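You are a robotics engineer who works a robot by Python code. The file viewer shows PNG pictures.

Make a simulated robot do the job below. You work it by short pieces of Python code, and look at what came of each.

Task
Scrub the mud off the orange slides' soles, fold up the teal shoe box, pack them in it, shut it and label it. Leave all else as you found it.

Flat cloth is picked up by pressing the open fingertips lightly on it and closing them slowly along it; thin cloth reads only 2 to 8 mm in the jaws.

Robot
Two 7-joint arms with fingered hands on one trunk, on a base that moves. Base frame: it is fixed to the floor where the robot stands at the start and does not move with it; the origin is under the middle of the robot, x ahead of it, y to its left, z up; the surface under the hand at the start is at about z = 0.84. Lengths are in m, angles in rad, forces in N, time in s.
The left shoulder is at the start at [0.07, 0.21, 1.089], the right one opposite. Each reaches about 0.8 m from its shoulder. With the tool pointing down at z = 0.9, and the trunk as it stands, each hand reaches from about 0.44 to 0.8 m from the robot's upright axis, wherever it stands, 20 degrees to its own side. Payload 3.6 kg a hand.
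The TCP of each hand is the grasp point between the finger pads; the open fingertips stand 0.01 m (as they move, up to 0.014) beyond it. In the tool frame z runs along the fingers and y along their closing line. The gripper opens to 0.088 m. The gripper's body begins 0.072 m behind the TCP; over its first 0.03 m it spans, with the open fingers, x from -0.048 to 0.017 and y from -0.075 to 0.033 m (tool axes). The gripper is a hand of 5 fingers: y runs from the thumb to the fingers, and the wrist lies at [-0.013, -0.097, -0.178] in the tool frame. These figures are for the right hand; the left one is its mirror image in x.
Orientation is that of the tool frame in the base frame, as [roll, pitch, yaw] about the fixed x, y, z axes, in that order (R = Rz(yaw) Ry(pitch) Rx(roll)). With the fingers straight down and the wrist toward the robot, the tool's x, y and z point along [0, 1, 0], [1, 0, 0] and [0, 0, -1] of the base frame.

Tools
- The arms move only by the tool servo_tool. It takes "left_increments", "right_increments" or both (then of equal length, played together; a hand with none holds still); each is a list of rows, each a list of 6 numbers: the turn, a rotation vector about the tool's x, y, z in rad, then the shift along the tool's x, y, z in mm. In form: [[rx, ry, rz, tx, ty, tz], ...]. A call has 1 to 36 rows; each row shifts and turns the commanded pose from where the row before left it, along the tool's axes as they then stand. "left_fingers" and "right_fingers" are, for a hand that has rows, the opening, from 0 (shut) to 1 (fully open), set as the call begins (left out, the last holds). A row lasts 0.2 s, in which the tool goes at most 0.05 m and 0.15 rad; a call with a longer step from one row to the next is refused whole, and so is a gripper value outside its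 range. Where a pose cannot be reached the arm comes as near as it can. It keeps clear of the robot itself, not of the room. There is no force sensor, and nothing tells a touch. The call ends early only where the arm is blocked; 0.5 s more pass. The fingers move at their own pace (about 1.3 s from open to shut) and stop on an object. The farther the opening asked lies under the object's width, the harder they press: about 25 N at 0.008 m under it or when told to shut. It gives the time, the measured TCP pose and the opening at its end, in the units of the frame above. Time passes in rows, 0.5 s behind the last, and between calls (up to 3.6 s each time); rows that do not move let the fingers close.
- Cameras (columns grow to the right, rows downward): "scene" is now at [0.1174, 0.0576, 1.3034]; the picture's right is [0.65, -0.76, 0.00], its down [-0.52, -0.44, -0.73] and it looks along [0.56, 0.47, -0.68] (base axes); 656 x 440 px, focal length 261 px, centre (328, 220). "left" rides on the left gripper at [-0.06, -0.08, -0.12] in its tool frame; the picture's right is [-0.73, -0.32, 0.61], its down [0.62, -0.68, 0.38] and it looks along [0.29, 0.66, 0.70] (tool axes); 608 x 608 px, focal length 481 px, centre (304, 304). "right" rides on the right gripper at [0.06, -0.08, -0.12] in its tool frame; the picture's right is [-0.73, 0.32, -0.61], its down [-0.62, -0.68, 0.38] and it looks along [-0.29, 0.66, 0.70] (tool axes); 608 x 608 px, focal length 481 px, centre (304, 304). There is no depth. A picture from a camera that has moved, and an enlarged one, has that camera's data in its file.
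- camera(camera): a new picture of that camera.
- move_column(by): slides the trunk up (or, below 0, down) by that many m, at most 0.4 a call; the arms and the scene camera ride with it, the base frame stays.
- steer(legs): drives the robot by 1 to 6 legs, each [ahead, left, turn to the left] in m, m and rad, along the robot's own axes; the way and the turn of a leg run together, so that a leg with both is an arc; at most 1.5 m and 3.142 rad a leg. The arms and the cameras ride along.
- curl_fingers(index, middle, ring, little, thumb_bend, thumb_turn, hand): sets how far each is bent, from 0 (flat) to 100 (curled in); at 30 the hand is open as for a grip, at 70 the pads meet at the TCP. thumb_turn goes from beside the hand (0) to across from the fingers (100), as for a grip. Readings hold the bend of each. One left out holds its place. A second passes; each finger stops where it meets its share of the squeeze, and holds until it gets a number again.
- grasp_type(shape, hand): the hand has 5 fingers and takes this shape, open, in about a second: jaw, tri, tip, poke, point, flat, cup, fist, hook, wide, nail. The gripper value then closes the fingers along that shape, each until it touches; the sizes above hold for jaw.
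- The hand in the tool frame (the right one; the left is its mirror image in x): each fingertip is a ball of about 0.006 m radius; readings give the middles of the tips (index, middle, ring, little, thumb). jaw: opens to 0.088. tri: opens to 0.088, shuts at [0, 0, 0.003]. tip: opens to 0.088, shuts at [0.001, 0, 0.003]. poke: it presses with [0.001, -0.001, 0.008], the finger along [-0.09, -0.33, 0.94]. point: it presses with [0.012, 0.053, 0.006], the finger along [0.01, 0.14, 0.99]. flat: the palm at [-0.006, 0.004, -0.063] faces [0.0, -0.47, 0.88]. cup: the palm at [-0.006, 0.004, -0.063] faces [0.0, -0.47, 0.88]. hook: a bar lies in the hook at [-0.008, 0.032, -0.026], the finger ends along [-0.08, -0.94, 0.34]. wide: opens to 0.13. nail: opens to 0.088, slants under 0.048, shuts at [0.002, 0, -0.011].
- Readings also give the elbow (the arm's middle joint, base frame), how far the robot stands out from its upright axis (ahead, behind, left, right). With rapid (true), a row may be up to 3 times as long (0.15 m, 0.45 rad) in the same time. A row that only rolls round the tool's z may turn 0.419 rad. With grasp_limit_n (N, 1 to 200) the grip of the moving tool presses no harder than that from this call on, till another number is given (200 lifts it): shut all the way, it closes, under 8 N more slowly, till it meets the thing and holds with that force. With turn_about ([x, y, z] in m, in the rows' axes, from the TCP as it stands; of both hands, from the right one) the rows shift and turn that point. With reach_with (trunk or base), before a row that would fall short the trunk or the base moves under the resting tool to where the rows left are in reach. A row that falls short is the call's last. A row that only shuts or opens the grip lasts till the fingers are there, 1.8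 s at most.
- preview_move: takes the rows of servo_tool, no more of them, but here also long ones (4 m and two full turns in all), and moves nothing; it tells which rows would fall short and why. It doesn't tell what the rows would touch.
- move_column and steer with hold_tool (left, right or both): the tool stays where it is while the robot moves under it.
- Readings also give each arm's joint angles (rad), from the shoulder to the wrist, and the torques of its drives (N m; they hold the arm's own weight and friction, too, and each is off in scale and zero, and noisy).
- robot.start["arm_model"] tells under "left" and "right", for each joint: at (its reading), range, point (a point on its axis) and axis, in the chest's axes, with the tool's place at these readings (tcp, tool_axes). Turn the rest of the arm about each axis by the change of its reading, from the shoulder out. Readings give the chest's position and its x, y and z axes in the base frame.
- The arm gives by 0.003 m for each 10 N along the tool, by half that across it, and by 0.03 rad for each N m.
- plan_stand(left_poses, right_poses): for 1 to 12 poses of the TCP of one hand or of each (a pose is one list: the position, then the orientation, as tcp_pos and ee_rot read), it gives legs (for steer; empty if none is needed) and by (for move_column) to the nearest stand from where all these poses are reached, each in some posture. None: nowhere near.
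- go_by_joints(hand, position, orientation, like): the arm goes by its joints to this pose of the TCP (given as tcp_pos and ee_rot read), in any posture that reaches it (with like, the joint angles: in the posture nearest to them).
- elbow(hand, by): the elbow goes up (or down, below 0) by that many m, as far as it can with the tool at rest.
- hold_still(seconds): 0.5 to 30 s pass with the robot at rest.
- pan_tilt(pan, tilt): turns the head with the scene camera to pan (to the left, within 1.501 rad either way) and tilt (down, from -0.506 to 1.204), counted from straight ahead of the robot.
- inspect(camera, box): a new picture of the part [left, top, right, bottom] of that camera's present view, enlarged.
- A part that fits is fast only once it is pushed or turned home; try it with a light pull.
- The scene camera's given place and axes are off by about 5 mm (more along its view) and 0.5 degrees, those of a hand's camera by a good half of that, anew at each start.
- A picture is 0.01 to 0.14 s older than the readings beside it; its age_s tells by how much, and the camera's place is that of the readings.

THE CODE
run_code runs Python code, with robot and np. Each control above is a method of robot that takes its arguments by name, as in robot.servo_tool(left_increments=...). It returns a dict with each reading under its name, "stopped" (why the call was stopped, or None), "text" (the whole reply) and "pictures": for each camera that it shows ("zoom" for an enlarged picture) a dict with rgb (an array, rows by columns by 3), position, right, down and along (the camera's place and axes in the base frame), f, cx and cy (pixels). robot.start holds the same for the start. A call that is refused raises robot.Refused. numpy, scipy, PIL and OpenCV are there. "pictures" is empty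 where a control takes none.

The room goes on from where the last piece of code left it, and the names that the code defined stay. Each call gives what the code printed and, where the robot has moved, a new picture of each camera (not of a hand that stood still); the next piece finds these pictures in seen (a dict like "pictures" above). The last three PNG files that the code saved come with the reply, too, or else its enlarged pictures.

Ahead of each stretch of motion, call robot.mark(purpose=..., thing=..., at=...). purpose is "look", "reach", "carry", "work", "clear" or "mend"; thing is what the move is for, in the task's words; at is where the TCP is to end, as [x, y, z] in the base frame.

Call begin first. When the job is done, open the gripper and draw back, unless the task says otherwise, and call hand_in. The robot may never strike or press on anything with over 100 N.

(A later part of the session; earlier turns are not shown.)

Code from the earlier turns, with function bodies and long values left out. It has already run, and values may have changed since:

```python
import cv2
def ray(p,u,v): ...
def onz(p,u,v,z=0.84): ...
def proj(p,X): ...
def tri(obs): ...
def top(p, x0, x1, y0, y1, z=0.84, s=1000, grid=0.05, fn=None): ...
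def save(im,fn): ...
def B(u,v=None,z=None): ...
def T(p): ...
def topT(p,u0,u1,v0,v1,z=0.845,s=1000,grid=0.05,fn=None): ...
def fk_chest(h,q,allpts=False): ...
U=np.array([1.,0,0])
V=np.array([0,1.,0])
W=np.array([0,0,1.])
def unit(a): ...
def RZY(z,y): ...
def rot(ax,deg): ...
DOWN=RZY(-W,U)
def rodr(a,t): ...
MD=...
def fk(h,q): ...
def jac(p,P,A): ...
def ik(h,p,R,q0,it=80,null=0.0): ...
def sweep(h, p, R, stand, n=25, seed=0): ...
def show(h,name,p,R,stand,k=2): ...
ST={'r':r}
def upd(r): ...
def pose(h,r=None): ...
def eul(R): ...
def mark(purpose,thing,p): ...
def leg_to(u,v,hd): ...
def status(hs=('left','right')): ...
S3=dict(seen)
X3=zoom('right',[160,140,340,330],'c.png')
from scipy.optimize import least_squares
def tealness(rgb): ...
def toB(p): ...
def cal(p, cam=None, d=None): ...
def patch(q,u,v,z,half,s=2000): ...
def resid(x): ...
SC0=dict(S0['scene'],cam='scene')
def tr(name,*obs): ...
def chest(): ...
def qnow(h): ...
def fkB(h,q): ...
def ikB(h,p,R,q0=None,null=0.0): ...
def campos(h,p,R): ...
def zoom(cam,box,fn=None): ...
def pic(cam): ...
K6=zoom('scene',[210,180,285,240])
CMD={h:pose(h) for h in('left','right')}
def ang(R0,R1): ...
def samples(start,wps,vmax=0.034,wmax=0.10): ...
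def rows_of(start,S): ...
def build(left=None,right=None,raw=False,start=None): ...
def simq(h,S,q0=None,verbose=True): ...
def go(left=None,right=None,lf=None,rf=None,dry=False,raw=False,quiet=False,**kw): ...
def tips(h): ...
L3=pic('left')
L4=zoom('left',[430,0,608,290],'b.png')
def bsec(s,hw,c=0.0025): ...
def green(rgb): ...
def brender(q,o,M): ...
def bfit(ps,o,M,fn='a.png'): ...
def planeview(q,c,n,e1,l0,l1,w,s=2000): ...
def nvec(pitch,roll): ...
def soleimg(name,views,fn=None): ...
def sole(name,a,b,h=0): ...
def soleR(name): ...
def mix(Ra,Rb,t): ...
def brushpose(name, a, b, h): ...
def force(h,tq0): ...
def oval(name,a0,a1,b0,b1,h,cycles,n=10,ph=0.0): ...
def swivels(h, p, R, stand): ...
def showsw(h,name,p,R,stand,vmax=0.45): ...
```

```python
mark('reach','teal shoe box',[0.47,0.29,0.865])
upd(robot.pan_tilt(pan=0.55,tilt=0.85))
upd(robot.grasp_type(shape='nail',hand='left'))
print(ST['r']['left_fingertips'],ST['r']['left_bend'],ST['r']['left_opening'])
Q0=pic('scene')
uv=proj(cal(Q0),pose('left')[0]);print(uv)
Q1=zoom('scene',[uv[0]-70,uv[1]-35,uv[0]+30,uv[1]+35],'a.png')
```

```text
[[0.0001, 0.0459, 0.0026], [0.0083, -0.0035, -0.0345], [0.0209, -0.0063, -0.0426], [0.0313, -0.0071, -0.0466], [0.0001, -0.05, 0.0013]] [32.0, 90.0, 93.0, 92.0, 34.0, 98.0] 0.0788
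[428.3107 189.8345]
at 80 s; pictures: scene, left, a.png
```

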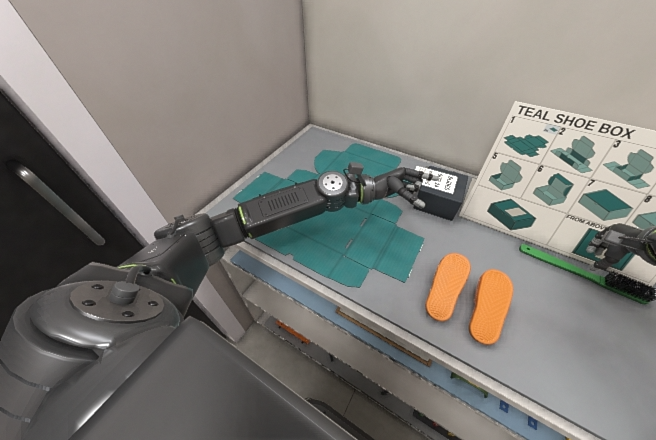

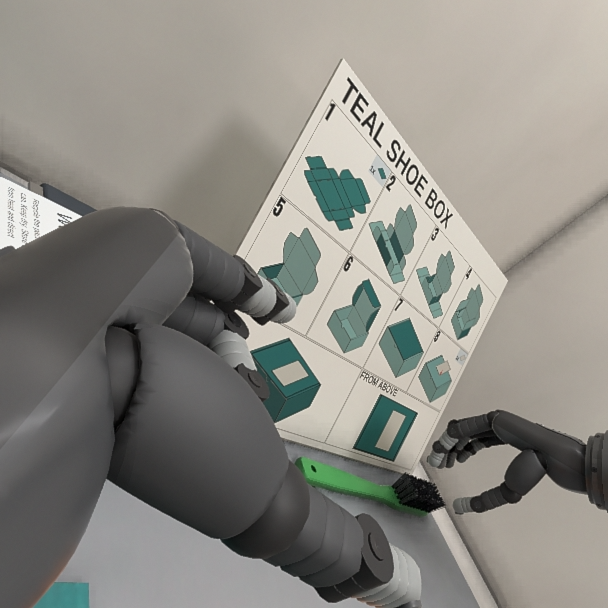

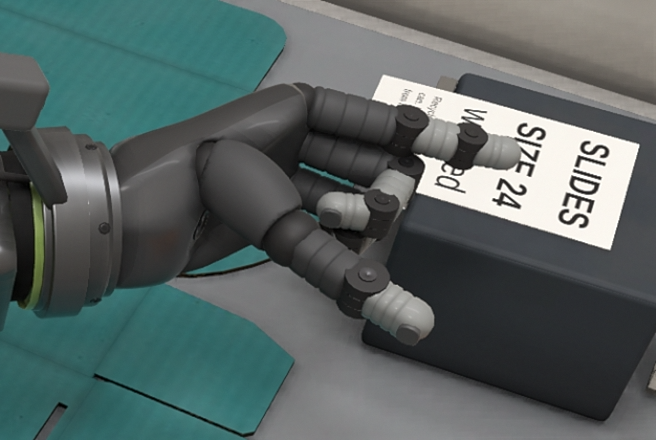

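```python
Q2=zoom('left',[420,380,608,560])
def toolview(p,h,x=0.0,y0=-0.15,y1=0.08,z0=-0.22,z1=0.03,s=3500,fn=None,ps=None):
    # the hand seen in its own y-z plane: right=+y, down=+z
    q=cal(p);P_,R_=ps or pose(h);ys=y0+(np.arange(int((y1-y0)*s))+.5)/s;zs=z0+(np.arange(int((z1-z0)*s))+.5)/s
    X=P_+R_[:,0]*x+ys[None,:,None]*R_[:,1]+zs[:,None,None]*R_[:,2];uv=proj(q,X).astype(np.float32)
    im=cv2.remap(np.ascontiguousarray(q['rgb']),uv[...,0]-.5,uv[...,1]-.5,cv2.INTER_CUBIC);im=(255*(im/255.)**0.65).astype(np.uint8);ov=im.copy()
    for y in np.arange(np.ceil(y0*100),y1*100): c=int((y/100-y0)*s);cv2.line(ov,(c,0),(c,len(zs)),(255,255,0),1)
    for z in np.arange(np.ceil(z0*100),z1*100): c=int((z/100-z0)*s);cv2.line(ov,(0,c),(len(ys),c),(255,255,0),1)
    im=cv2.addWeighted(ov,0.25,im,0.75,0)
    for y in np.arange(np.ceil(y0*100),y1*100): cv2.putText(im,'%d'%y,(int((y/100-y0)*s)-6,12),0,0.4,(0,0,255),1)
    for z in np.arange(np.ceil(z0*100),z1*100): cv2.putText(im,'%d'%z,(2,int((z/100-z0)*s)+4),0,0.4,(0,0,255),1)
    if fn: save(im,fn)
    return im
toolview(Q2,'right',fn='a.png')
tr('handle top',(SC0,10,155),(Q0,25,172));tr('handle bottom',(SC0,88,241),(Q0,100,241))
Q3=zoom('scene',[280,370,400,440],'b.png')
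for uv in((310,400),(345,425)):
    for z in(0.0,0.15,0.3): print(onz(cal(Q0),*uv,z))
```

```text
handle top [0.2626 0.6233 1.1039] [0.0028 0.0028]
handle bottom [0.2595 0.6104 0.9138] [0.0006 0.0006]
[0.3197 0.1313 0.    ]
[0.3095 0.1148 0.15  ]
[0.2993 0.0984 0.3   ]
[ 0.3235 -0.0434  0.    ]
[ 0.3129 -0.041   0.15  ]
[ 0.3024 -0.0387  0.3   ]
at 83 s; pictures: a.png, b.png
```

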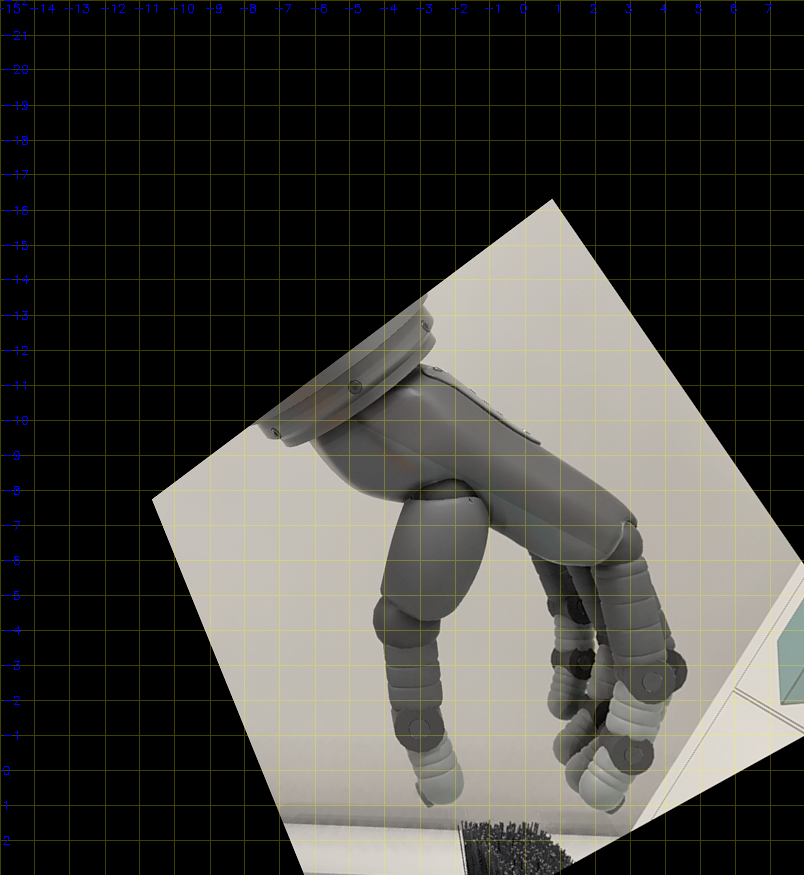

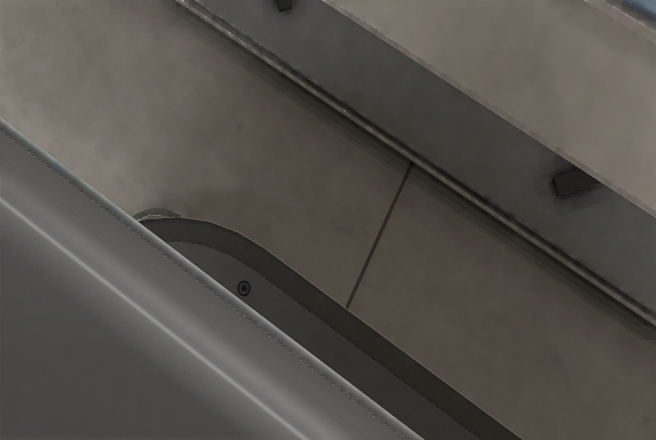

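```python
def vline(obs):
    A=[];b=[]
    for p,u,v in obs:
        o,d=ray(cal(p),u,v);n=unit([-d[1],d[0]]);A.append(n);b.append(n@o[:2])
    return np.linalg.lstsq(np.array(A),np.array(b),rcond=None)[:2]
L3_=dict(S3['left'],cam='left')
print(vline([(SC0,290,30),(SC0,296,110),(Q0,304,20),(Q0,309,110),(L3_,5,78),(L3_,205,213)]))
print('door frame',vline([(SC0,60,20),(SC0,140,160),(Q0,30,20),(Q0,130,160)]))
```

```text
(array([1.0722, 0.5822]), array([0.]))
door frame (array([0.3808, 0.5154]), array([0.]))
at 83 s; pictures: none, as the robot has not moved
```

```python
ZM=0.8515
RHOLD=rot(W,70)@DOWN
RF=rot(V,-10)@DOWN
LW=[([0.60,0.17,1.01],mix(CMD['left'][1],RF,0.5),8),([0.485,0.29,0.905],RF,9)]
RW=[([0.67,-0.15,1.01],mix(CMD['right'][1],RHOLD,0.4),6),([0.615,0.08,0.97],mix(CMD['right'][1],RHOLD,0.9),7),([0.607,0.15,0.895],RHOLD,4)]
S=go(left=LW,right=RW,dry=True)
```

```text
left 17 rows, max 27.6 0.119
 sim left err 0.0001 margin 0.12 q [ 1.02  1.76 -1.61  2.4   0.26 -0.66  1.36] elbow v 0.35..0.45 zmin 1.02
right 17 rows, max 41.2 0.102
 sim right err 0.0000 margin 0.24 q [ 1.52 -0.16 -1.91  1.1   1.65 -0.61  0.04] elbow v -0.47..-0.20 zmin 1.16
every row is in reach
at 86 s; pictures: scene
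```

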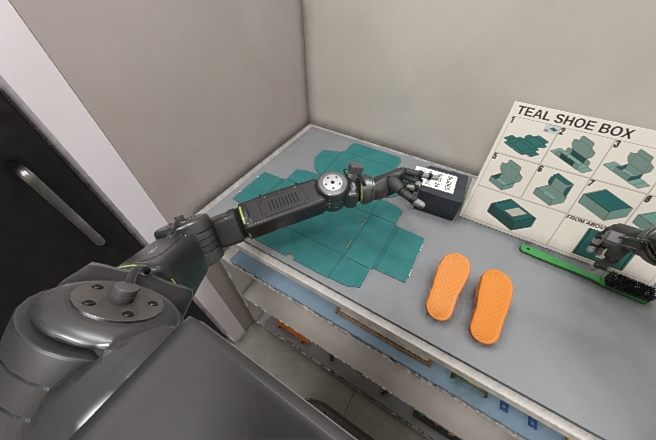

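```python
RW=[([0.67,-0.15,1.01],mix(CMD['right'][1],RHOLD,0.4),6),([0.615,0.08,0.97],mix(CMD['right'][1],RHOLD,0.9),7),([0.607,0.155,0.885],RHOLD,4)]
go(left=LW,right=RW,lf=0.46,rf=0.6)
print(ST['r']['left_fingertips'],ST['r']['left_bend'],ST['r']['right_fingertips'])
Q4=pic('right');uv=proj(cal(Q4),pose('left')[0]-0.03*pose('left')[1][:,2]);print(uv)
```

```text
left t 92.4 at [0.4835 0.2893 0.9058] dev mm [-1.5 -0.7  0.8] deg [ 0.1  0.2 -0.2] open 0.0419 q [1.037, 1.751, -1.634, 2.405, 0.248, -0.674, 1.365] el [0.15 0.46 1.2 ] tq [1.91, 5.02, 4.26, 2.21, -0.22, 0.18, 0.02]
right t 92.4 at [0.6076 0.153  0.8855] dev mm [ 0.6 -2.   0.5] deg [0.1 0.  0.2] open 0.0539 q [1.368, -0.141, -1.724, 1.065, 1.445, -0.719, 0.009] el [ 0.46 -0.2   1.13] tq [14.32, -1.77, 4.2, 0.88, -0.01, 0.5, 0.14]
[[-0.0013, 0.0266, -0.0114], [0.0067, -0.0029, -0.0391], [0.0207, -0.0066, -0.0476], [0.0313, -0.0068, -0.0517], [-0.0009, -0.0261, -0.0121]] [59.0, 93.0, 95.0, 96.0, 39.0, 100.0] [[0.005, 0.0325, 0.0034], [-0.0086, 0.0317, 0.0037], [-0.0221, 0.0325, 0.0001], [-0.036, 0.0339, -0.0102], [0.0003, -0.0329, 0.0031]]
[  40.4248 -275.8497]
at 92 s; pictures: scene, right, left
```

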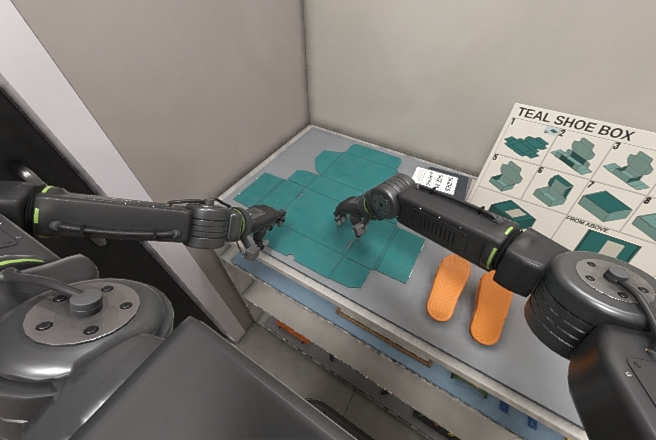

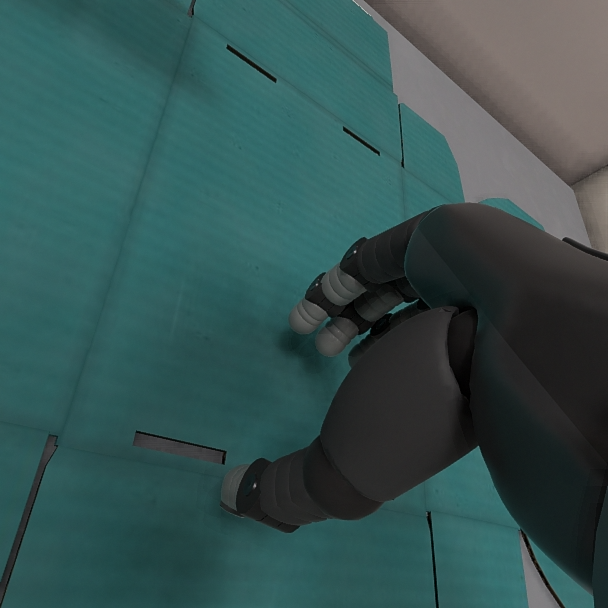

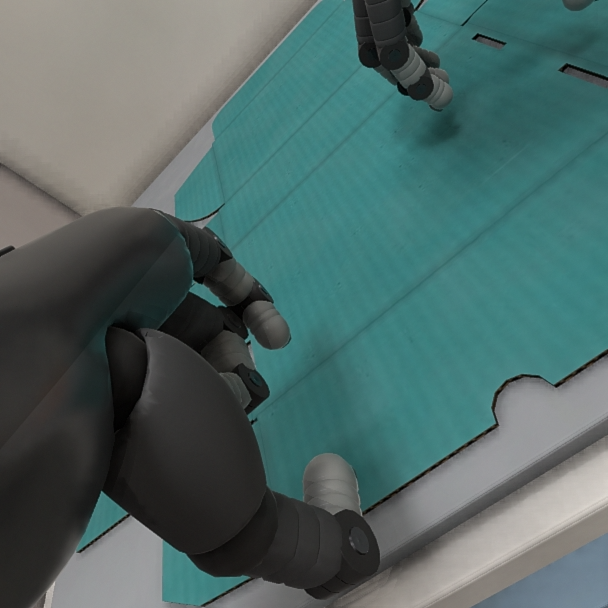

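```python
Q5=zoom('scene',[232,195,302,265],'b.png')
toolview(Q5,'left',fn='a.png',y0=-0.08,y1=0.06,z0=-0.10,z1=0.02,s=6000)
Q6=zoom('left',[240,420,420,608],'c.png');Q7=pic('left')
print(T(Q5['position']))
```

```text
[ 0.2227 -0.018   1.3969]
at 92 s; pictures: b.png, a.png, c.png
```

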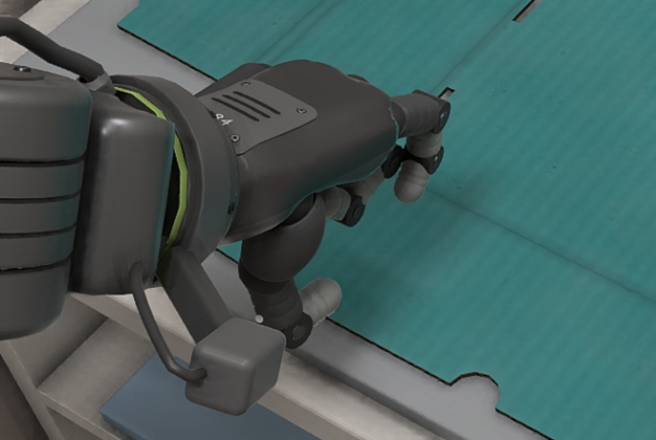

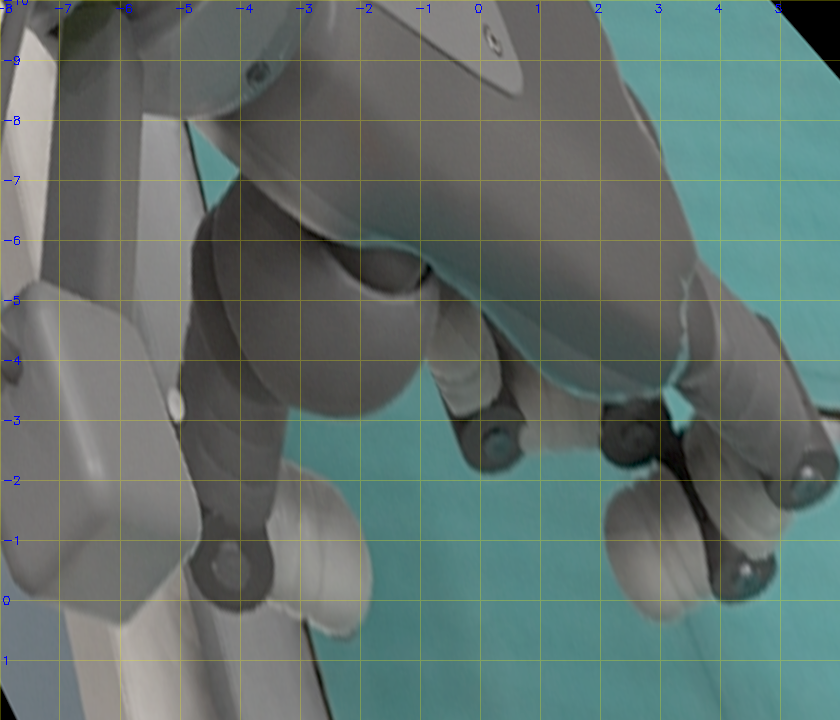

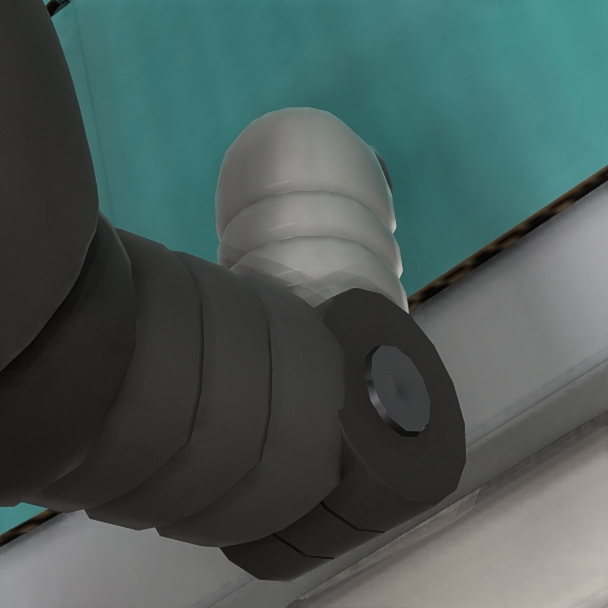

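```python
pl,Rl=pose('left')
for n,o in(('thumb IP',((Q5,299,333),(Q6,400,389))),('index DIP',((Q5,436,161),(Q7,262,291))),('index PIP',((Q5,441,116),(Q7,218,244))),('nail corner',((Q5,338,308),(Q6,386,170)))):
    X=tr(n,*o);print('   tool',(X-pl)@Rl)
for t in(0,4):
    X=tips('left')[t];print(proj(cal(Q5),X),proj(cal(Q7),X),proj(cal(Q6),X))
Q8=zoom('left',[190,220,330,360],'a.png')
Q9=zoom('left',[380,40,480,140],'b.png')
```

```text
thumb IP [0.4502 0.3014 0.8837] [0.0005 0.0005]
   tool [ 0.012  -0.0365  0.0161]
index DIP [0.5217 0.2851 0.9242] [0.0004 0.0004]
   tool [-0.004   0.0408 -0.0116]
index PIP [0.5266 0.283  0.9461] [0.0002 0.0002]
   tool [-0.0061  0.0494 -0.0323]
nail corner [0.4621 0.2898 0.8945] [0.0003 0.0003]
   tool [ 0.0004 -0.023   0.0074]
[407.733  185.5649] [269.1805 324.6781] [ 107.2909 -308.2252]
[321.1759 292.5146] [322.429  470.1965] [279.5008 162.3933]
at 92 s; pictures: a.png, b.png
```

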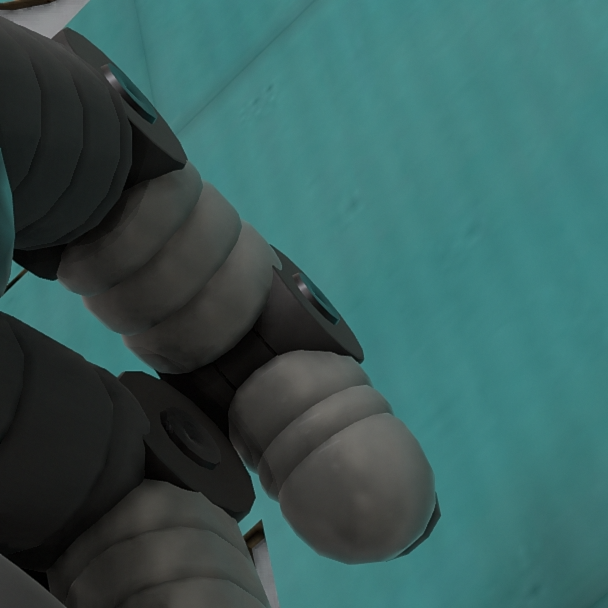

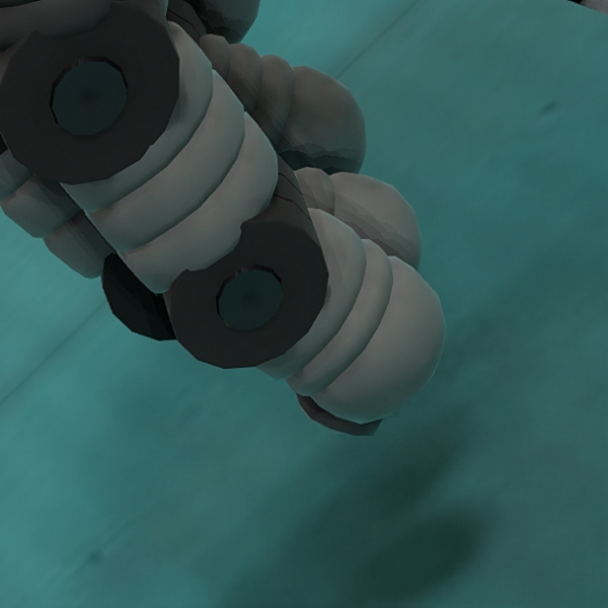

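```python
def onplane(p,u,v,c,n):
    o,d=ray(cal(p),u,v);return o+d*((c-o)@n)/(d@n)
for n,p,uv,x in(('thumb IP',Q6,(400,389),-0.008),('thumb IP',Q5,(299,333),-0.008),('nail',Q6,(386,170),-0.005),('nail',Q5,(338,308),-0.005),('idx nail',Q8,(439,510),-0.005),('idx nail2',Q8,(400,556),0.0),('idx dip',Q8,(316,298),-0.007)):
    X=onplane(p,*uv,pl+x*Rl[:,0],Rl[:,0]);print(n,(X-pl)@Rl)
pr,Rr=pose('right')
for n,uv,x in(('r dip',(249,298),0.011),('r pip',(90,96),0.0115),('nail a',(298,397),0.009),('nail b',(380,425),0.007),('nail c',(368,435),0.007)):
    X=onplane(Q9,*uv,pr+x*Rr[:,0],Rr[:,0]);print(n,(X-pr)@Rr)
im=toolview(Q9,'right',x=0.006,y0=0.015,y1=0.06,z0=-0.03,z1=0.02,s=16000)
t=ST['r']['right_fingertips'][0];cv2.circle(im,(int((t[1]-0.015)*16000),int((t[2]+0.03)*16000)),96,(255,0,0),1);save(im,'a.png')
```

```text
thumb IP [-0.008  -0.0478 -0.0205]
thumb IP [-0.008  -0.0448 -0.0188]
nail [-0.005  -0.0277 -0.0032]
nail [-0.005  -0.0255 -0.0026]
idx nail [-0.005   0.0195 -0.0075]
idx nail2 [ 0.      0.0193 -0.0066]
idx dip [-0.007   0.0357 -0.017 ]
r dip [ 0.011   0.0373 -0.0076]
r pip [ 0.0115  0.0384 -0.0284]
nail a [0.009  0.0387 0.0031]
nail b [0.007  0.0352 0.0105]
nail c [0.007  0.0364 0.0107]
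at 92 s; pictures: a.png
```

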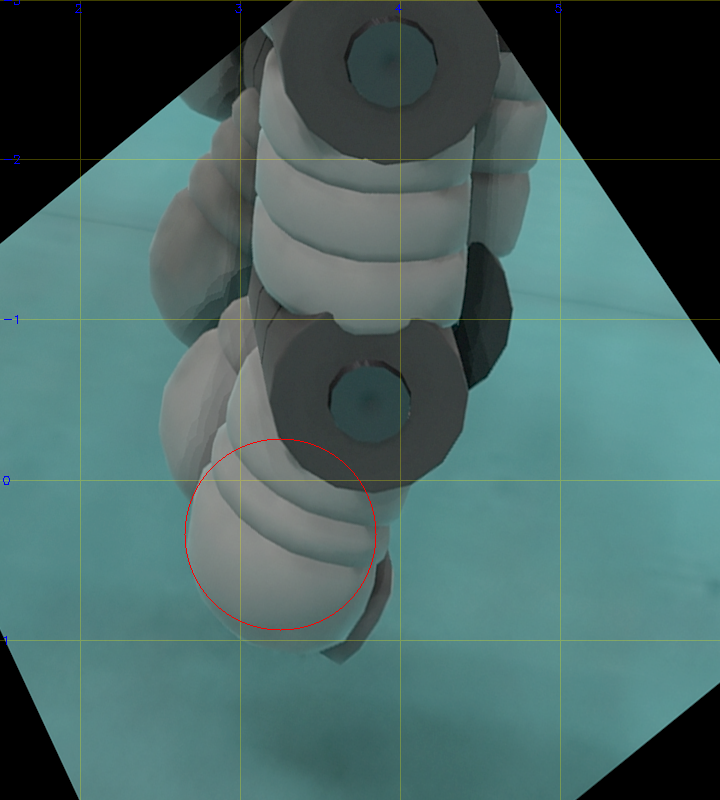

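```python
def tipat(h,i,p,R,t=None):
    t=np.array(ST['r'][h+'_fingertips'][i]) if t is None else np.array(t);return np.array(p,float)-R@t,R
RF=rot(V,-8)@DOWN
tql=ST['r']['left_joint torques'];tqr=ST['r']['right_joint torques']
go(left=[(*tipat('left',4,[0.4635,0.29,0.858],RF),4)],right=[([0.607,0.157,0.862],RHOLD,4)])
print(tips('left')[[0,4]],tips('right'),force('left',tql),force('right',tqr))
Q6=zoom('left',[240,400,440,600],'a.png')
```

```text
left t 93.8 at [0.4888 0.2924 0.8511] dev mm [-2.2  1.5  1.4] deg [ 0.   0.2 -0.1] open 0.0419 q [0.99, 1.63, -1.719, 2.276, 0.093, -0.651, 1.489] el [0.18 0.46 1.18] tq [2.54, 5.4, 4.13, 2.39, -0.2, 0.03, 0.01]
right t 93.8 at [0.6078 0.1565 0.8651] dev mm [ 0.8 -0.5  3.1] deg [ 0.1 -0.1  0.2] open 0.054 q [1.264, -0.161, -1.623, 1.009, 1.335, -0.759, -0.04] el [ 0.45 -0.2   1.1 ] tq [11.3, -3.27, 2.57, 0.98, 0.15, -0.11, -0.07]
[[0.5136 0.2911 0.866 ]
 [0.4613 0.2916 0.8595]] [[0.6141 0.1888 0.8617]
 [0.6269 0.1828 0.8626]
 [0.6396 0.1796 0.8651]
 [0.6531 0.1762 0.8754]
 [0.5964 0.1257 0.8619]] [ 1.1423 -0.6281 -1.685 ] [ 1.9184 -1.102   5.7226]
at 94 s; pictures: scene, right, left, a.png
```

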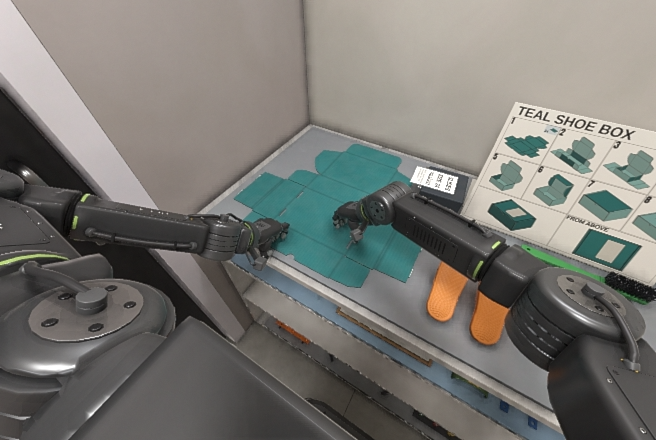

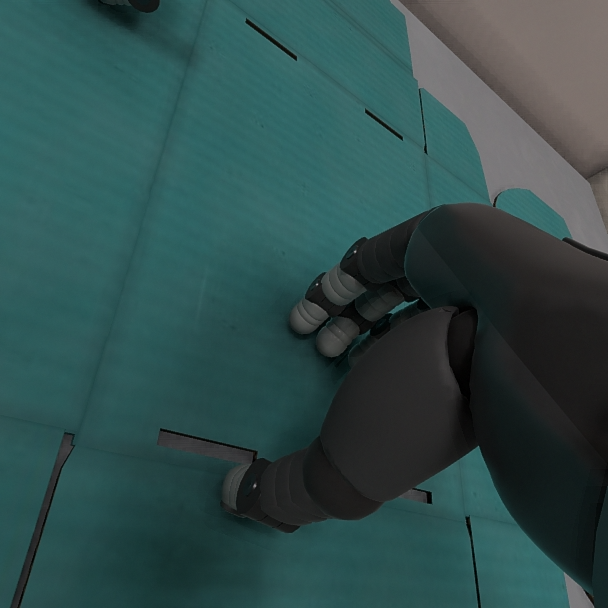

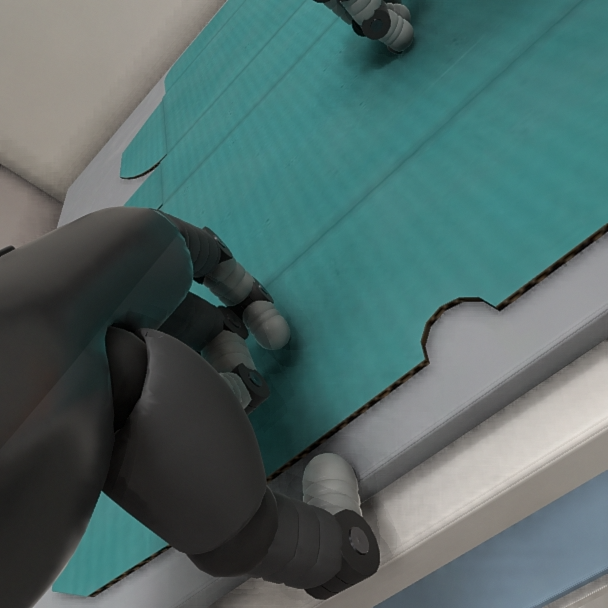

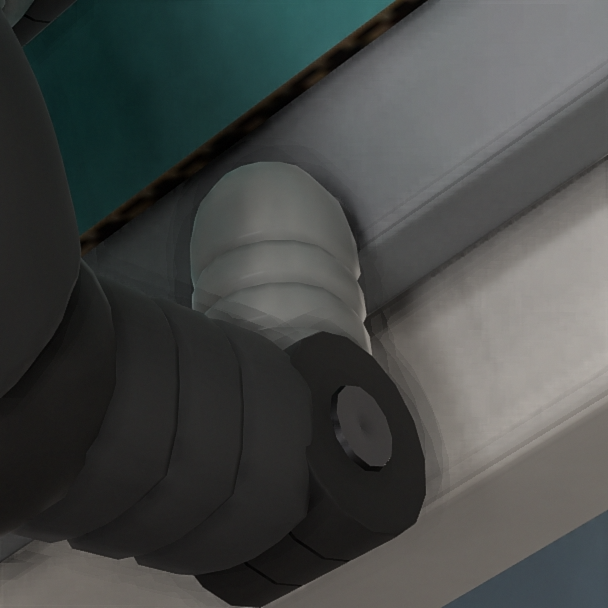

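```python
mark('work','teal shoe box',[0.51,0.29,0.848])
tt=ST['r']['left_fingertips'][4]
go(left=[(*tipat('left',4,[0.467,0.29,0.856],RF,tt),1),(*tipat('left',4,[0.485,0.29,0.856],RF,tt),4)])
print(tips('left')[[0,4]],ST['r']['left_fingertips'][4],force('left',tql),force('right',tqr))
Q6=zoom('left',[240,400,440,600],'a.png')
Q5=zoom('scene',[225,200,375,300],'b.png')
```

```text
left t 95.5 at [0.5089 0.2914 0.8507] dev mm [-3.6  0.5  3. ] deg [-0.1  0.4 -0. ] open 0.0416 q [1.007, 1.576, -1.686, 2.218, 0.187, -0.653, 1.421] el [0.19 0.46 1.17] tq [2.78, 3.89, 3.89, 0.18, -0.35, 0.02, 0.08]
[[0.5338 0.2901 0.8655]
 [0.4791 0.2901 0.8575]] [-0.0013, -0.0286, -0.0107] [-7.0754 -0.4581  6.8454] [ 2.5051 -1.308   4.6793]
at 95 s; pictures: scene, left, a.png, b.png
```

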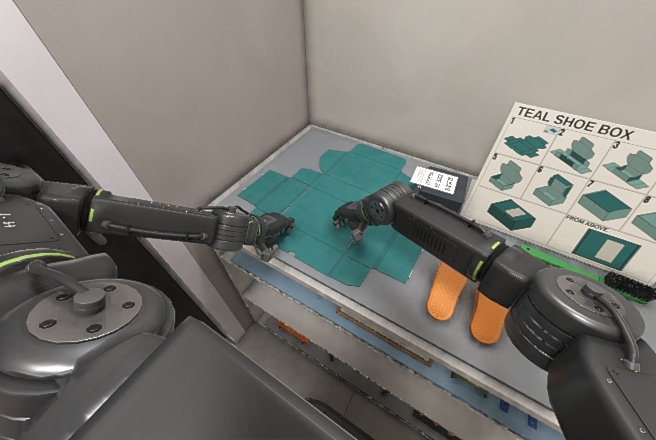

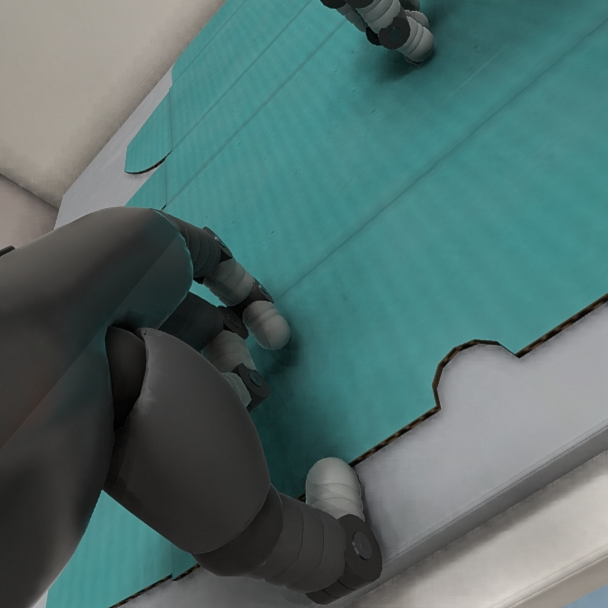

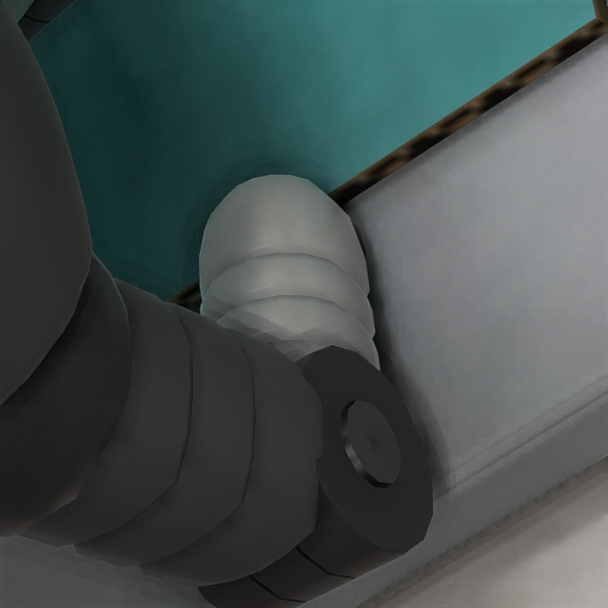

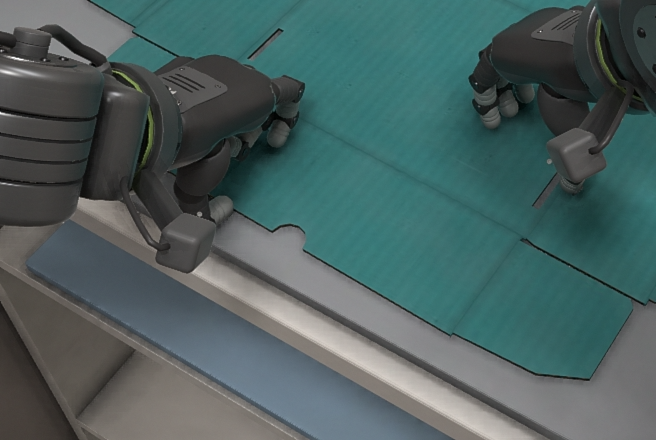

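```python
BX,BY,HW=0.0793,0.113,0.0745
# each panel: parent, hinge point in parent's flat coordinates, outward direction, polygon in flat coordinates
def mir(poly,sx,sy): return [(x*sx,y*sy) for x,y in poly]
ear=[(0.0803,0.1105),(0.1525,0.1105),(0.1495,0.160),(0.1375,0.1845),(0.085,0.1845),(0.0815,0.181)]
xl=BX+HW;xt=xl+0.155
dust=[(xl+0.002,0.1025),(xl+0.004,0.114),(xl+0.012,0.127),(xl+0.027,0.141),(xl+0.046,0.155),(xl+0.068,0.1675),(xl+0.125,0.1675),(xl+0.148,0.1025)]
PAN={'base':(None,None,None,[(-BX,-BY),(BX,-BY),(BX,BY),(-BX,BY)]),
'F':('base',(-BX,0),(-1,0),[(-BX,-.1105),(-BX,.1105),(-xl,.1105),(-xl,.011),(-xl+.008,.008),(-xl+.011,0),(-xl+.008,-.008),(-xl,-.011),(-xl,-.1105)]),
'Bk':('base',(BX,0),(1,0),[(BX,-.1105),(xl,-.1105),(xl,.1105),(BX,.1105)]),
'lid':('Bk',(xl,0),(1,0),[(xl,-.1025),(xt,-.1025),(xt,.1025),(xl,.1025)]),
'tuck':('lid',(xt,0),(1,0),[(xt,-.098),(xt+.049,-.098),(xt+.063,-.092),(xt+.069,-.078),(xt+.069,.078),(xt+.063,.092),(xt+.049,.098),(xt,.098)])}
for s,sy in(('L',1),('R',-1)):
    PAN['eF'+s]=('F',(0,sy*.1105),(0,sy),mir(ear,-1,sy));PAN['eB'+s]=('Bk',(0,sy*.1105),(0,sy),mir(ear,1,sy))
    PAN['d'+s]=('lid',(0,sy*.1025),(0,sy),mir(dust,1,sy))
    y1=BY+.0755;y2=y1+.0062;y3=y2+.073
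    PAN['o'+s]=('base',(0,sy*BY),(0,sy),mir([(-.0805,BY),(.0805,BY),(.0805,y1),(-.0805,y1)],1,sy))
    PAN['s'+s]=('o'+s,(0,sy*y1),(0,sy),mir([(-.0765,y1),(.0765,y1),(.0765,y2),(-.0765,y2)],1,sy))
    PAN['i'+s]=('s'+s,(0,sy*y2),(0,sy),mir([(-.0765,y2),(.0765,y2),(.0738,y3),(.057,y3),(.055,y3+.003),(.029,y3+.003),(.027,y3),(-.027,y3),(-.029,y3+.003),(-.055,y3+.003),(-.057,y3),(-.0738,y3)],1,sy))
BOX=dict(u=0.6285,v=0.2435,z=0.853,yaw=0.45,**{k:0.0 for k in PAN if k!='base'})
def frames(b):
    Fm={'base':(rot(W,b['yaw']),np.array([b['u'],b['v'],b['z']]))}
    for k,(par,hp,od,poly) in PAN.items():
        if par is None: continue
        R,t=Fm[par];hp3=np.array([*hp,0.]);Rk=rodr(np.array([od[1],-od[0],0.]),np.radians(b[k]));Fm[k]=(R@Rk,t+R@(hp3-Rk@hp3))
    return Fm
def bp(k,x,y,n=0.0,b=None,**kw):
    R,t=frames(dict(b or BOX,**kw))[k];return R@np.array([x,y,n])+t
def polys(b):
    Fm=frames(b);return {k:np.c_[np.array(PAN[k][3]),np.zeros(len(PAN[k][3]))]@Fm[k][0].T+Fm[k][1] for k in PAN}
def overlay(p,b=None,sc=1.0,only=None):
    q=cal(p);im=cv2.resize(p['rgb'],None,fx=sc,fy=sc,interpolation=cv2.INTER_CUBIC)
    for k,P_ in polys(b or BOX).items():
        if only and k not in only: continue
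        for a,c in zip(P_,np.roll(P_,-1,0)):
            if min((a-q['position'])@q['along'],(c-q['position'])@q['along'])<0.02: continue
            uv=np.clip((proj(q,np.array([a,c]))*sc-0.5)*16,-1e6,1e6).astype(int);cv2.line(im,tuple(uv[0]),tuple(uv[1]),(255,60,60),1,cv2.LINE_AA,4)
    return im
def ov(ps,fn='a.png',b=None,H=660,only=None): save(np.hstack([overlay(p,b,H/p['rgb'].shape[0],only) for p in ps]),fn)
def edgepts(b,step=0.004):
    out=[]
    for k in PAN:
        P2=np.array(PAN[k][3])
        for a,c in zip(P2,np.roll(P2,-1,0)):
            L=np.linalg.norm(c-a);n=max(1,int(L/step))
            for t in (np.arange(n)+.5)/n: out.append((k,a+(c-a)*t,(c-a)/L))
    return out
EP=edgepts(BOX);EK=np.array([list(PAN).index(e[0]) for e in EP]);EX=np.array([[*e[1],0] for e in EP]);ED=np.array([[*e[2],0] for e in EP])
def eworld(b):
    Fm=frames(b);Rs=np.array([Fm[k][0] for k in PAN])[EK];ts=np.array([Fm[k][1] for k in PAN])[EK]
    return np.einsum('nij,nj->ni',Rs,EX)+ts,np.einsum('nij,nj->ni',Rs,ED)
from matplotlib.path import Path as MPath
```

```text
Traceback (most recent call last):
  File "code61", line 52, in <module>
    from matplotlib.path import Path as MPath
ModuleNotFoundError: No module named 'matplotlib'
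at 95 s; pictures: none, as the robot has not moved
```

```python
def inpoly(pts,poly):
    poly=np.array(poly);x,y=pts[:,0:1],pts[:,1:2];a=poly;c=np.roll(poly,-1,0)
    cond=((a[:,1]>y)!=(c[:,1]>y))&(x<(c[:,0]-a[:,0])*(y-a[:,1])/(c[:,1]-a[:,1]+1e-12)+a[:,0]);return cond.sum(1)%2==1
def visible(b,X,o):
    Fm=frames(b);vis=np.ones(len(X),bool)
    for i,k in enumerate(PAN):
        R,t=Fm[k];xo=(o-t)@R;xx=(X-t)@R;den=xo[2]-xx[:,2];s=xo[2]/np.where(abs(den)<1e-9,1e-9,den);hit=xo+s[:,None]*(xx-xo)
        vis&=~((s>0)&(s<1)&(abs(xx[:,2])>0.0025)&inpoly(hit,PAN[k][3]))
    return vis
def fit(ps,free,b=None,rad=(0.008,0.005,0.003,0.002),pts=(),keep=True,fn='a.png',prior=25.,H=660):
    b=dict(b or BOX);qs=[cal(p) for p in ps];feats=[]
    for q in qs:
        f=cv2.GaussianBlur(q['rgb'].astype(np.float32),(0,0),0.8)+6;feats.append(np.dstack([np.clip(((f[...,1]+f[...,2])/2-f[...,0])/f.mean(-1),0,0.55)/0.55,np.log(f.mean(-1))]))
    scl=np.array([0.001 if k in('u','v','z') else 1.0 for k in free]);b0=dict(b)
    def mk(x): return dict(b,**{k:b0[k]+v*s for k,v,s in zip(free,x,scl)})
    x=np.zeros(len(free));qp=[(cal(p),uv,k,xy) for p,uv,k,xy in pts]
    for it,r in enumerate(([0] if pts else [])+list(rad)):
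        X,D=eworld(mk(x));M=[]
        for q,f in zip(qs,feats):
            if r==0: break
            w=(X-q['position'])@q['along'];uv=proj(q,X);t=proj(q,X+0.001*D)-uv;tn=np.linalg.norm(t,axis=1);n=np.c_[-t[:,1],t[:,0]]/tn[:,None];H_,W_=f.shape[:2]
            ok=(w>0.03)&(uv[:,0]>4)&(uv[:,0]<W_-4)&(uv[:,1]>4)&(uv[:,1]<H_-4)&visible(mk(x),X,q['position'])
            idx=np.where(ok)[0]
            if not len(idx): continue
            ppm=q['f']/w[idx];s=np.linspace(-1.4,1.4,43)[None]*r*ppm[:,None];G=uv[idx,None]+s[...,None]*n[idx,None]
            pf=cv2.remap(f,(G[...,0]-.5).astype(np.float32),(G[...,1]-.5).astype(np.float32),cv2.INTER_LINEAR,borderMode=cv2.BORDER_REPLICATE)
            d=pf[:,4:]-pf[:,:-4];tl=np.maximum(pf[:,4:,0],pf[:,:-4,0]);st=(abs(d[...,0])+1.2*np.minimum(abs(d[...,1]),0.4))*(tl>0.6)
            sc_=st*np.exp(-0.5*(np.linspace(-1.4,1.4,43)[2:-2]/0.9)**2);j=sc_.argmax(1);ii=np.arange(len(idx));good=st[ii,j]>0.15
            M.append((q,idx[good],G[ii,j+2][good],n[idx][good],ppm[good]))
        def res(x):
            bb=mk(x);X,_=eworld(bb);o=[((proj(q,X[i])-g)*n).sum(1)/ppm/0.0007 for q,i,g,n,ppm in M]
            for q,uv,k,xy in qp: P_=bp(k,*xy,b=bb);o.append((proj(q,P_)-uv)*((P_-q['position'])@q['along'])/q['f']/0.0004)
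            return np.concatenate(o+[x/prior])
        sol=least_squares(res,x,loss='cauchy' if r else 'linear',f_scale=max(1,r/0.003),diff_step=None,x_scale=1.0);x=sol.x
    b=mk(x);sd=np.sqrt(np.diag(np.linalg.pinv(sol.jac.T@sol.jac)))
    print('fit',{k:(round(b[k],4 if s<1 else 1),round(float(e),1)) for k,s,e in zip(free,scl,sd)})
    if keep: BOX.update(b)
    if fn: ov(ps,fn,b,H)
    return b
def boxzoom(cam='scene',keys=None,m=15):
    p=pic(cam);P_=polys(BOX);uv=proj(cal(p),np.vstack([P_[k] for k in (keys or P_)]));lo=np.maximum(uv.min(0)-m,0);hi=np.minimum(uv.max(0)+m,p['rgb'].shape[1::-1]);return zoom(cam,[*lo,*hi])
def look(): return boxzoom(),pic('left'),pic('right')
V1=look()
fit(V1,['u','v','yaw'],b=dict(BOX,u=0.636,yaw=-3),rad=(0.015,0.01,0.006,0.003))
fit(V1,['u','v','yaw','z','F','eFR','eFL']);
```

```text
fit {'u': (np.float64(0.6376), 0.1), 'v': (np.float64(0.2418), 0.1), 'yaw': (np.float64(-1.8), 0.0)}
fit {'u': (np.float64(0.6366), 0.1), 'v': (np.float64(0.2409), 0.1), 'yaw': (np.float64(-1.8), 0.0), 'z': (np.float64(0.8551), 0.1), 'F': (np.float64(-0.6), 0.3), 'eFR': (np.float64(2.3), 0.6), 'eFL': (np.float64(-0.5), 0.4)}
at 95 s; pictures: none, as the robot has not moved
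```

```python
def ov(ps,fn='a.png',b=None,H=660,only=None):
    save(overlay(ps[0],b,1.5,only),'a.png')
    if len(ps)>1: save(np.hstack([overlay(p,b,600/p['rgb'].shape[0],only) for p in ps[1:]]),'b.png')
ov(V1)
Q6=zoom('left',[290,435,390,535],'c.png')
print(bp('F',-xl,0.05),tips('left')[4])
```

```text
[0.4844 0.2956 0.8543] [0.4791 0.2901 0.8575]
at 95 s; pictures: a.png, b.png, c.png
```

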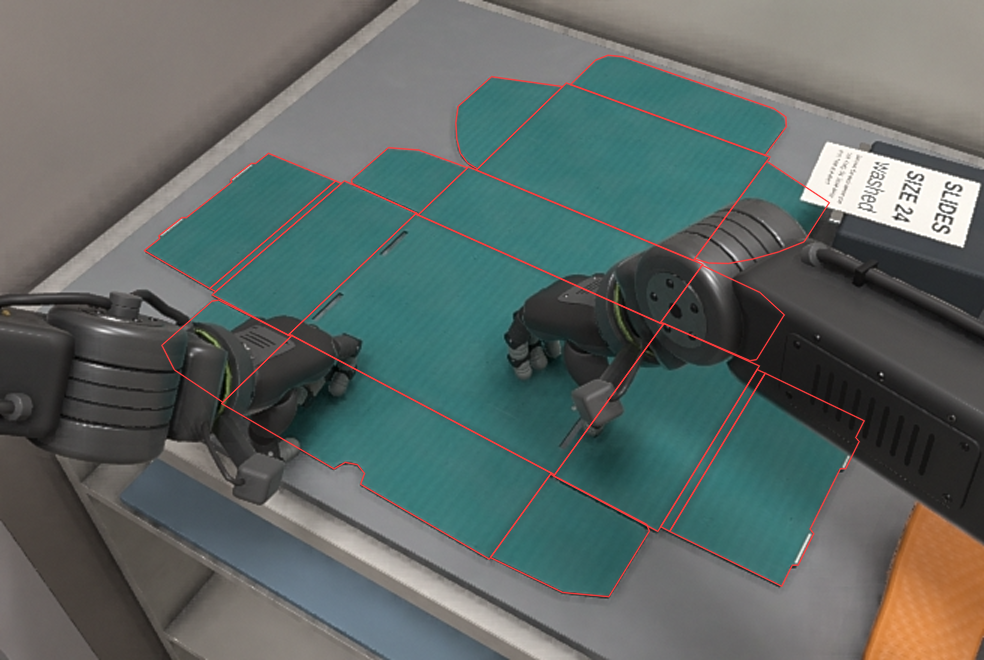

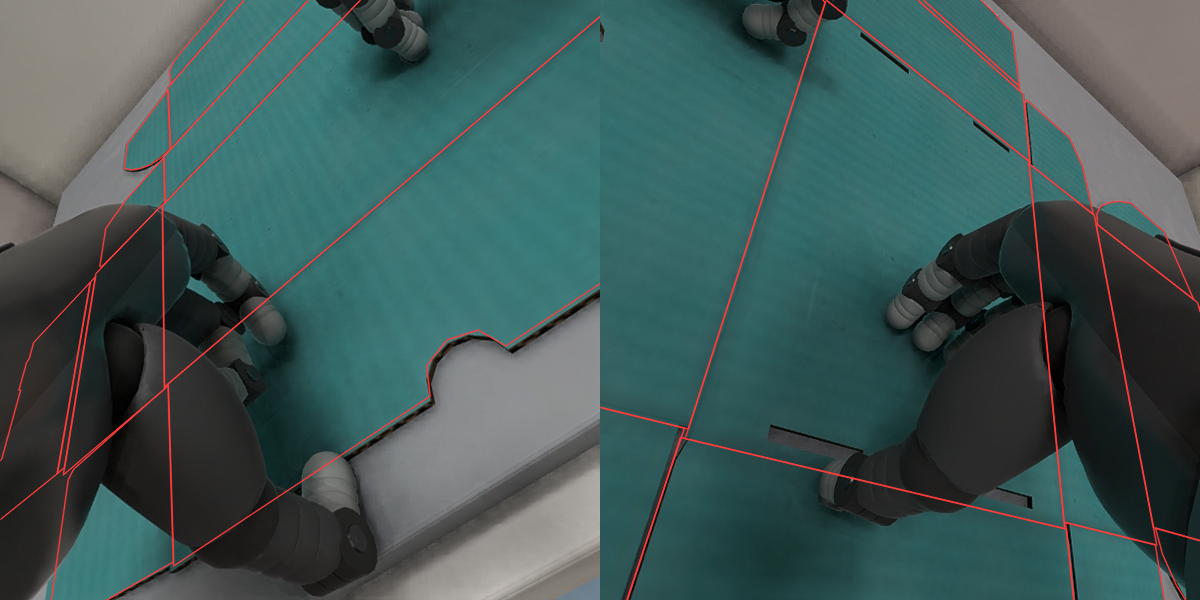

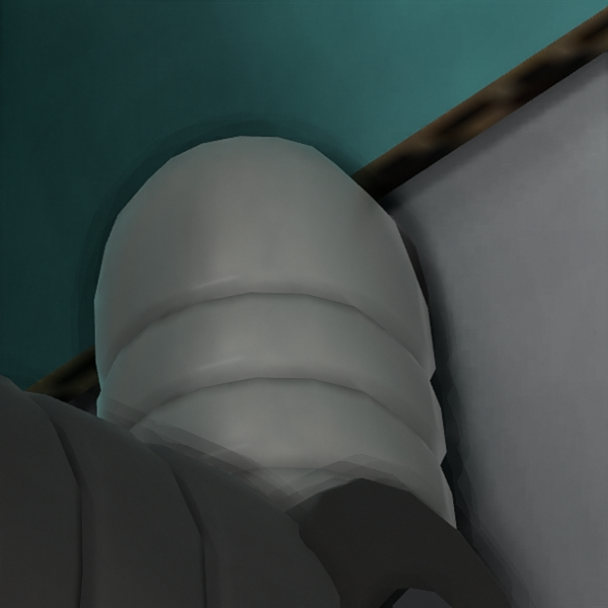

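```python
go(left=[(*tipat('left',4,[0.4855,0.29,0.871],RF,tt),3)],right=[([0.607,0.157,0.8605],RHOLD,1)])
print(tips('left')[[0,4]],ST['r']['left_fingertips'][4],force('left',tql),force('right',tqr))
V1=look();fit(V1,['u','v','yaw','F','eFR','eFL'],b=dict(BOX,F=5,eFR=0,eFL=0))
Q6=zoom('left',[260,410,420,570],'c.png')
```

```text
left t 96.7 at [0.5123 0.2902 0.8623] dev mm [-0.7 -0.7 -0.4] deg [ 0.   0.2 -0.2] open 0.0408 q [1.021, 1.597, -1.66, 2.243, 0.239, -0.663, 1.381] el [0.19 0.45 1.17] tq [3.7, 5.7, 4.68, 2.35, -0.25, 0.15, 0.05]
right t 96.7 at [0.608  0.1573 0.8648] dev mm [1.  0.3 4.3] deg [0.2 0.1 0.1] open 0.0477 q [1.262, -0.159, -1.623, 1.011, 1.337, -0.761, -0.044] el [ 0.46 -0.19  1.1 ] tq [9.94, -1.27, 1.72, 0.74, -0.15, -0.2, 0.01]
[[0.5371 0.2888 0.8772]
 [0.4838 0.2896 0.8689]] [-0.0008, -0.0274, -0.0104] [ 1.4656 -0.5651 -3.9912] [ 0.011  -1.4307  9.4159]
fit {'u': (np.float64(0.6364), 0.1), 'v': (np.float64(0.2393), 0.1), 'yaw': (np.float64(-2.1), 0.0), 'F': (np.float64(2.2), 0.3), 'eFR': (np.float64(3.8), 0.5), 'eFL': (np.float64(-0.5), 0.3)}
at 97 s; pictures: scene, right, left, a.png, b.png, c.png
```

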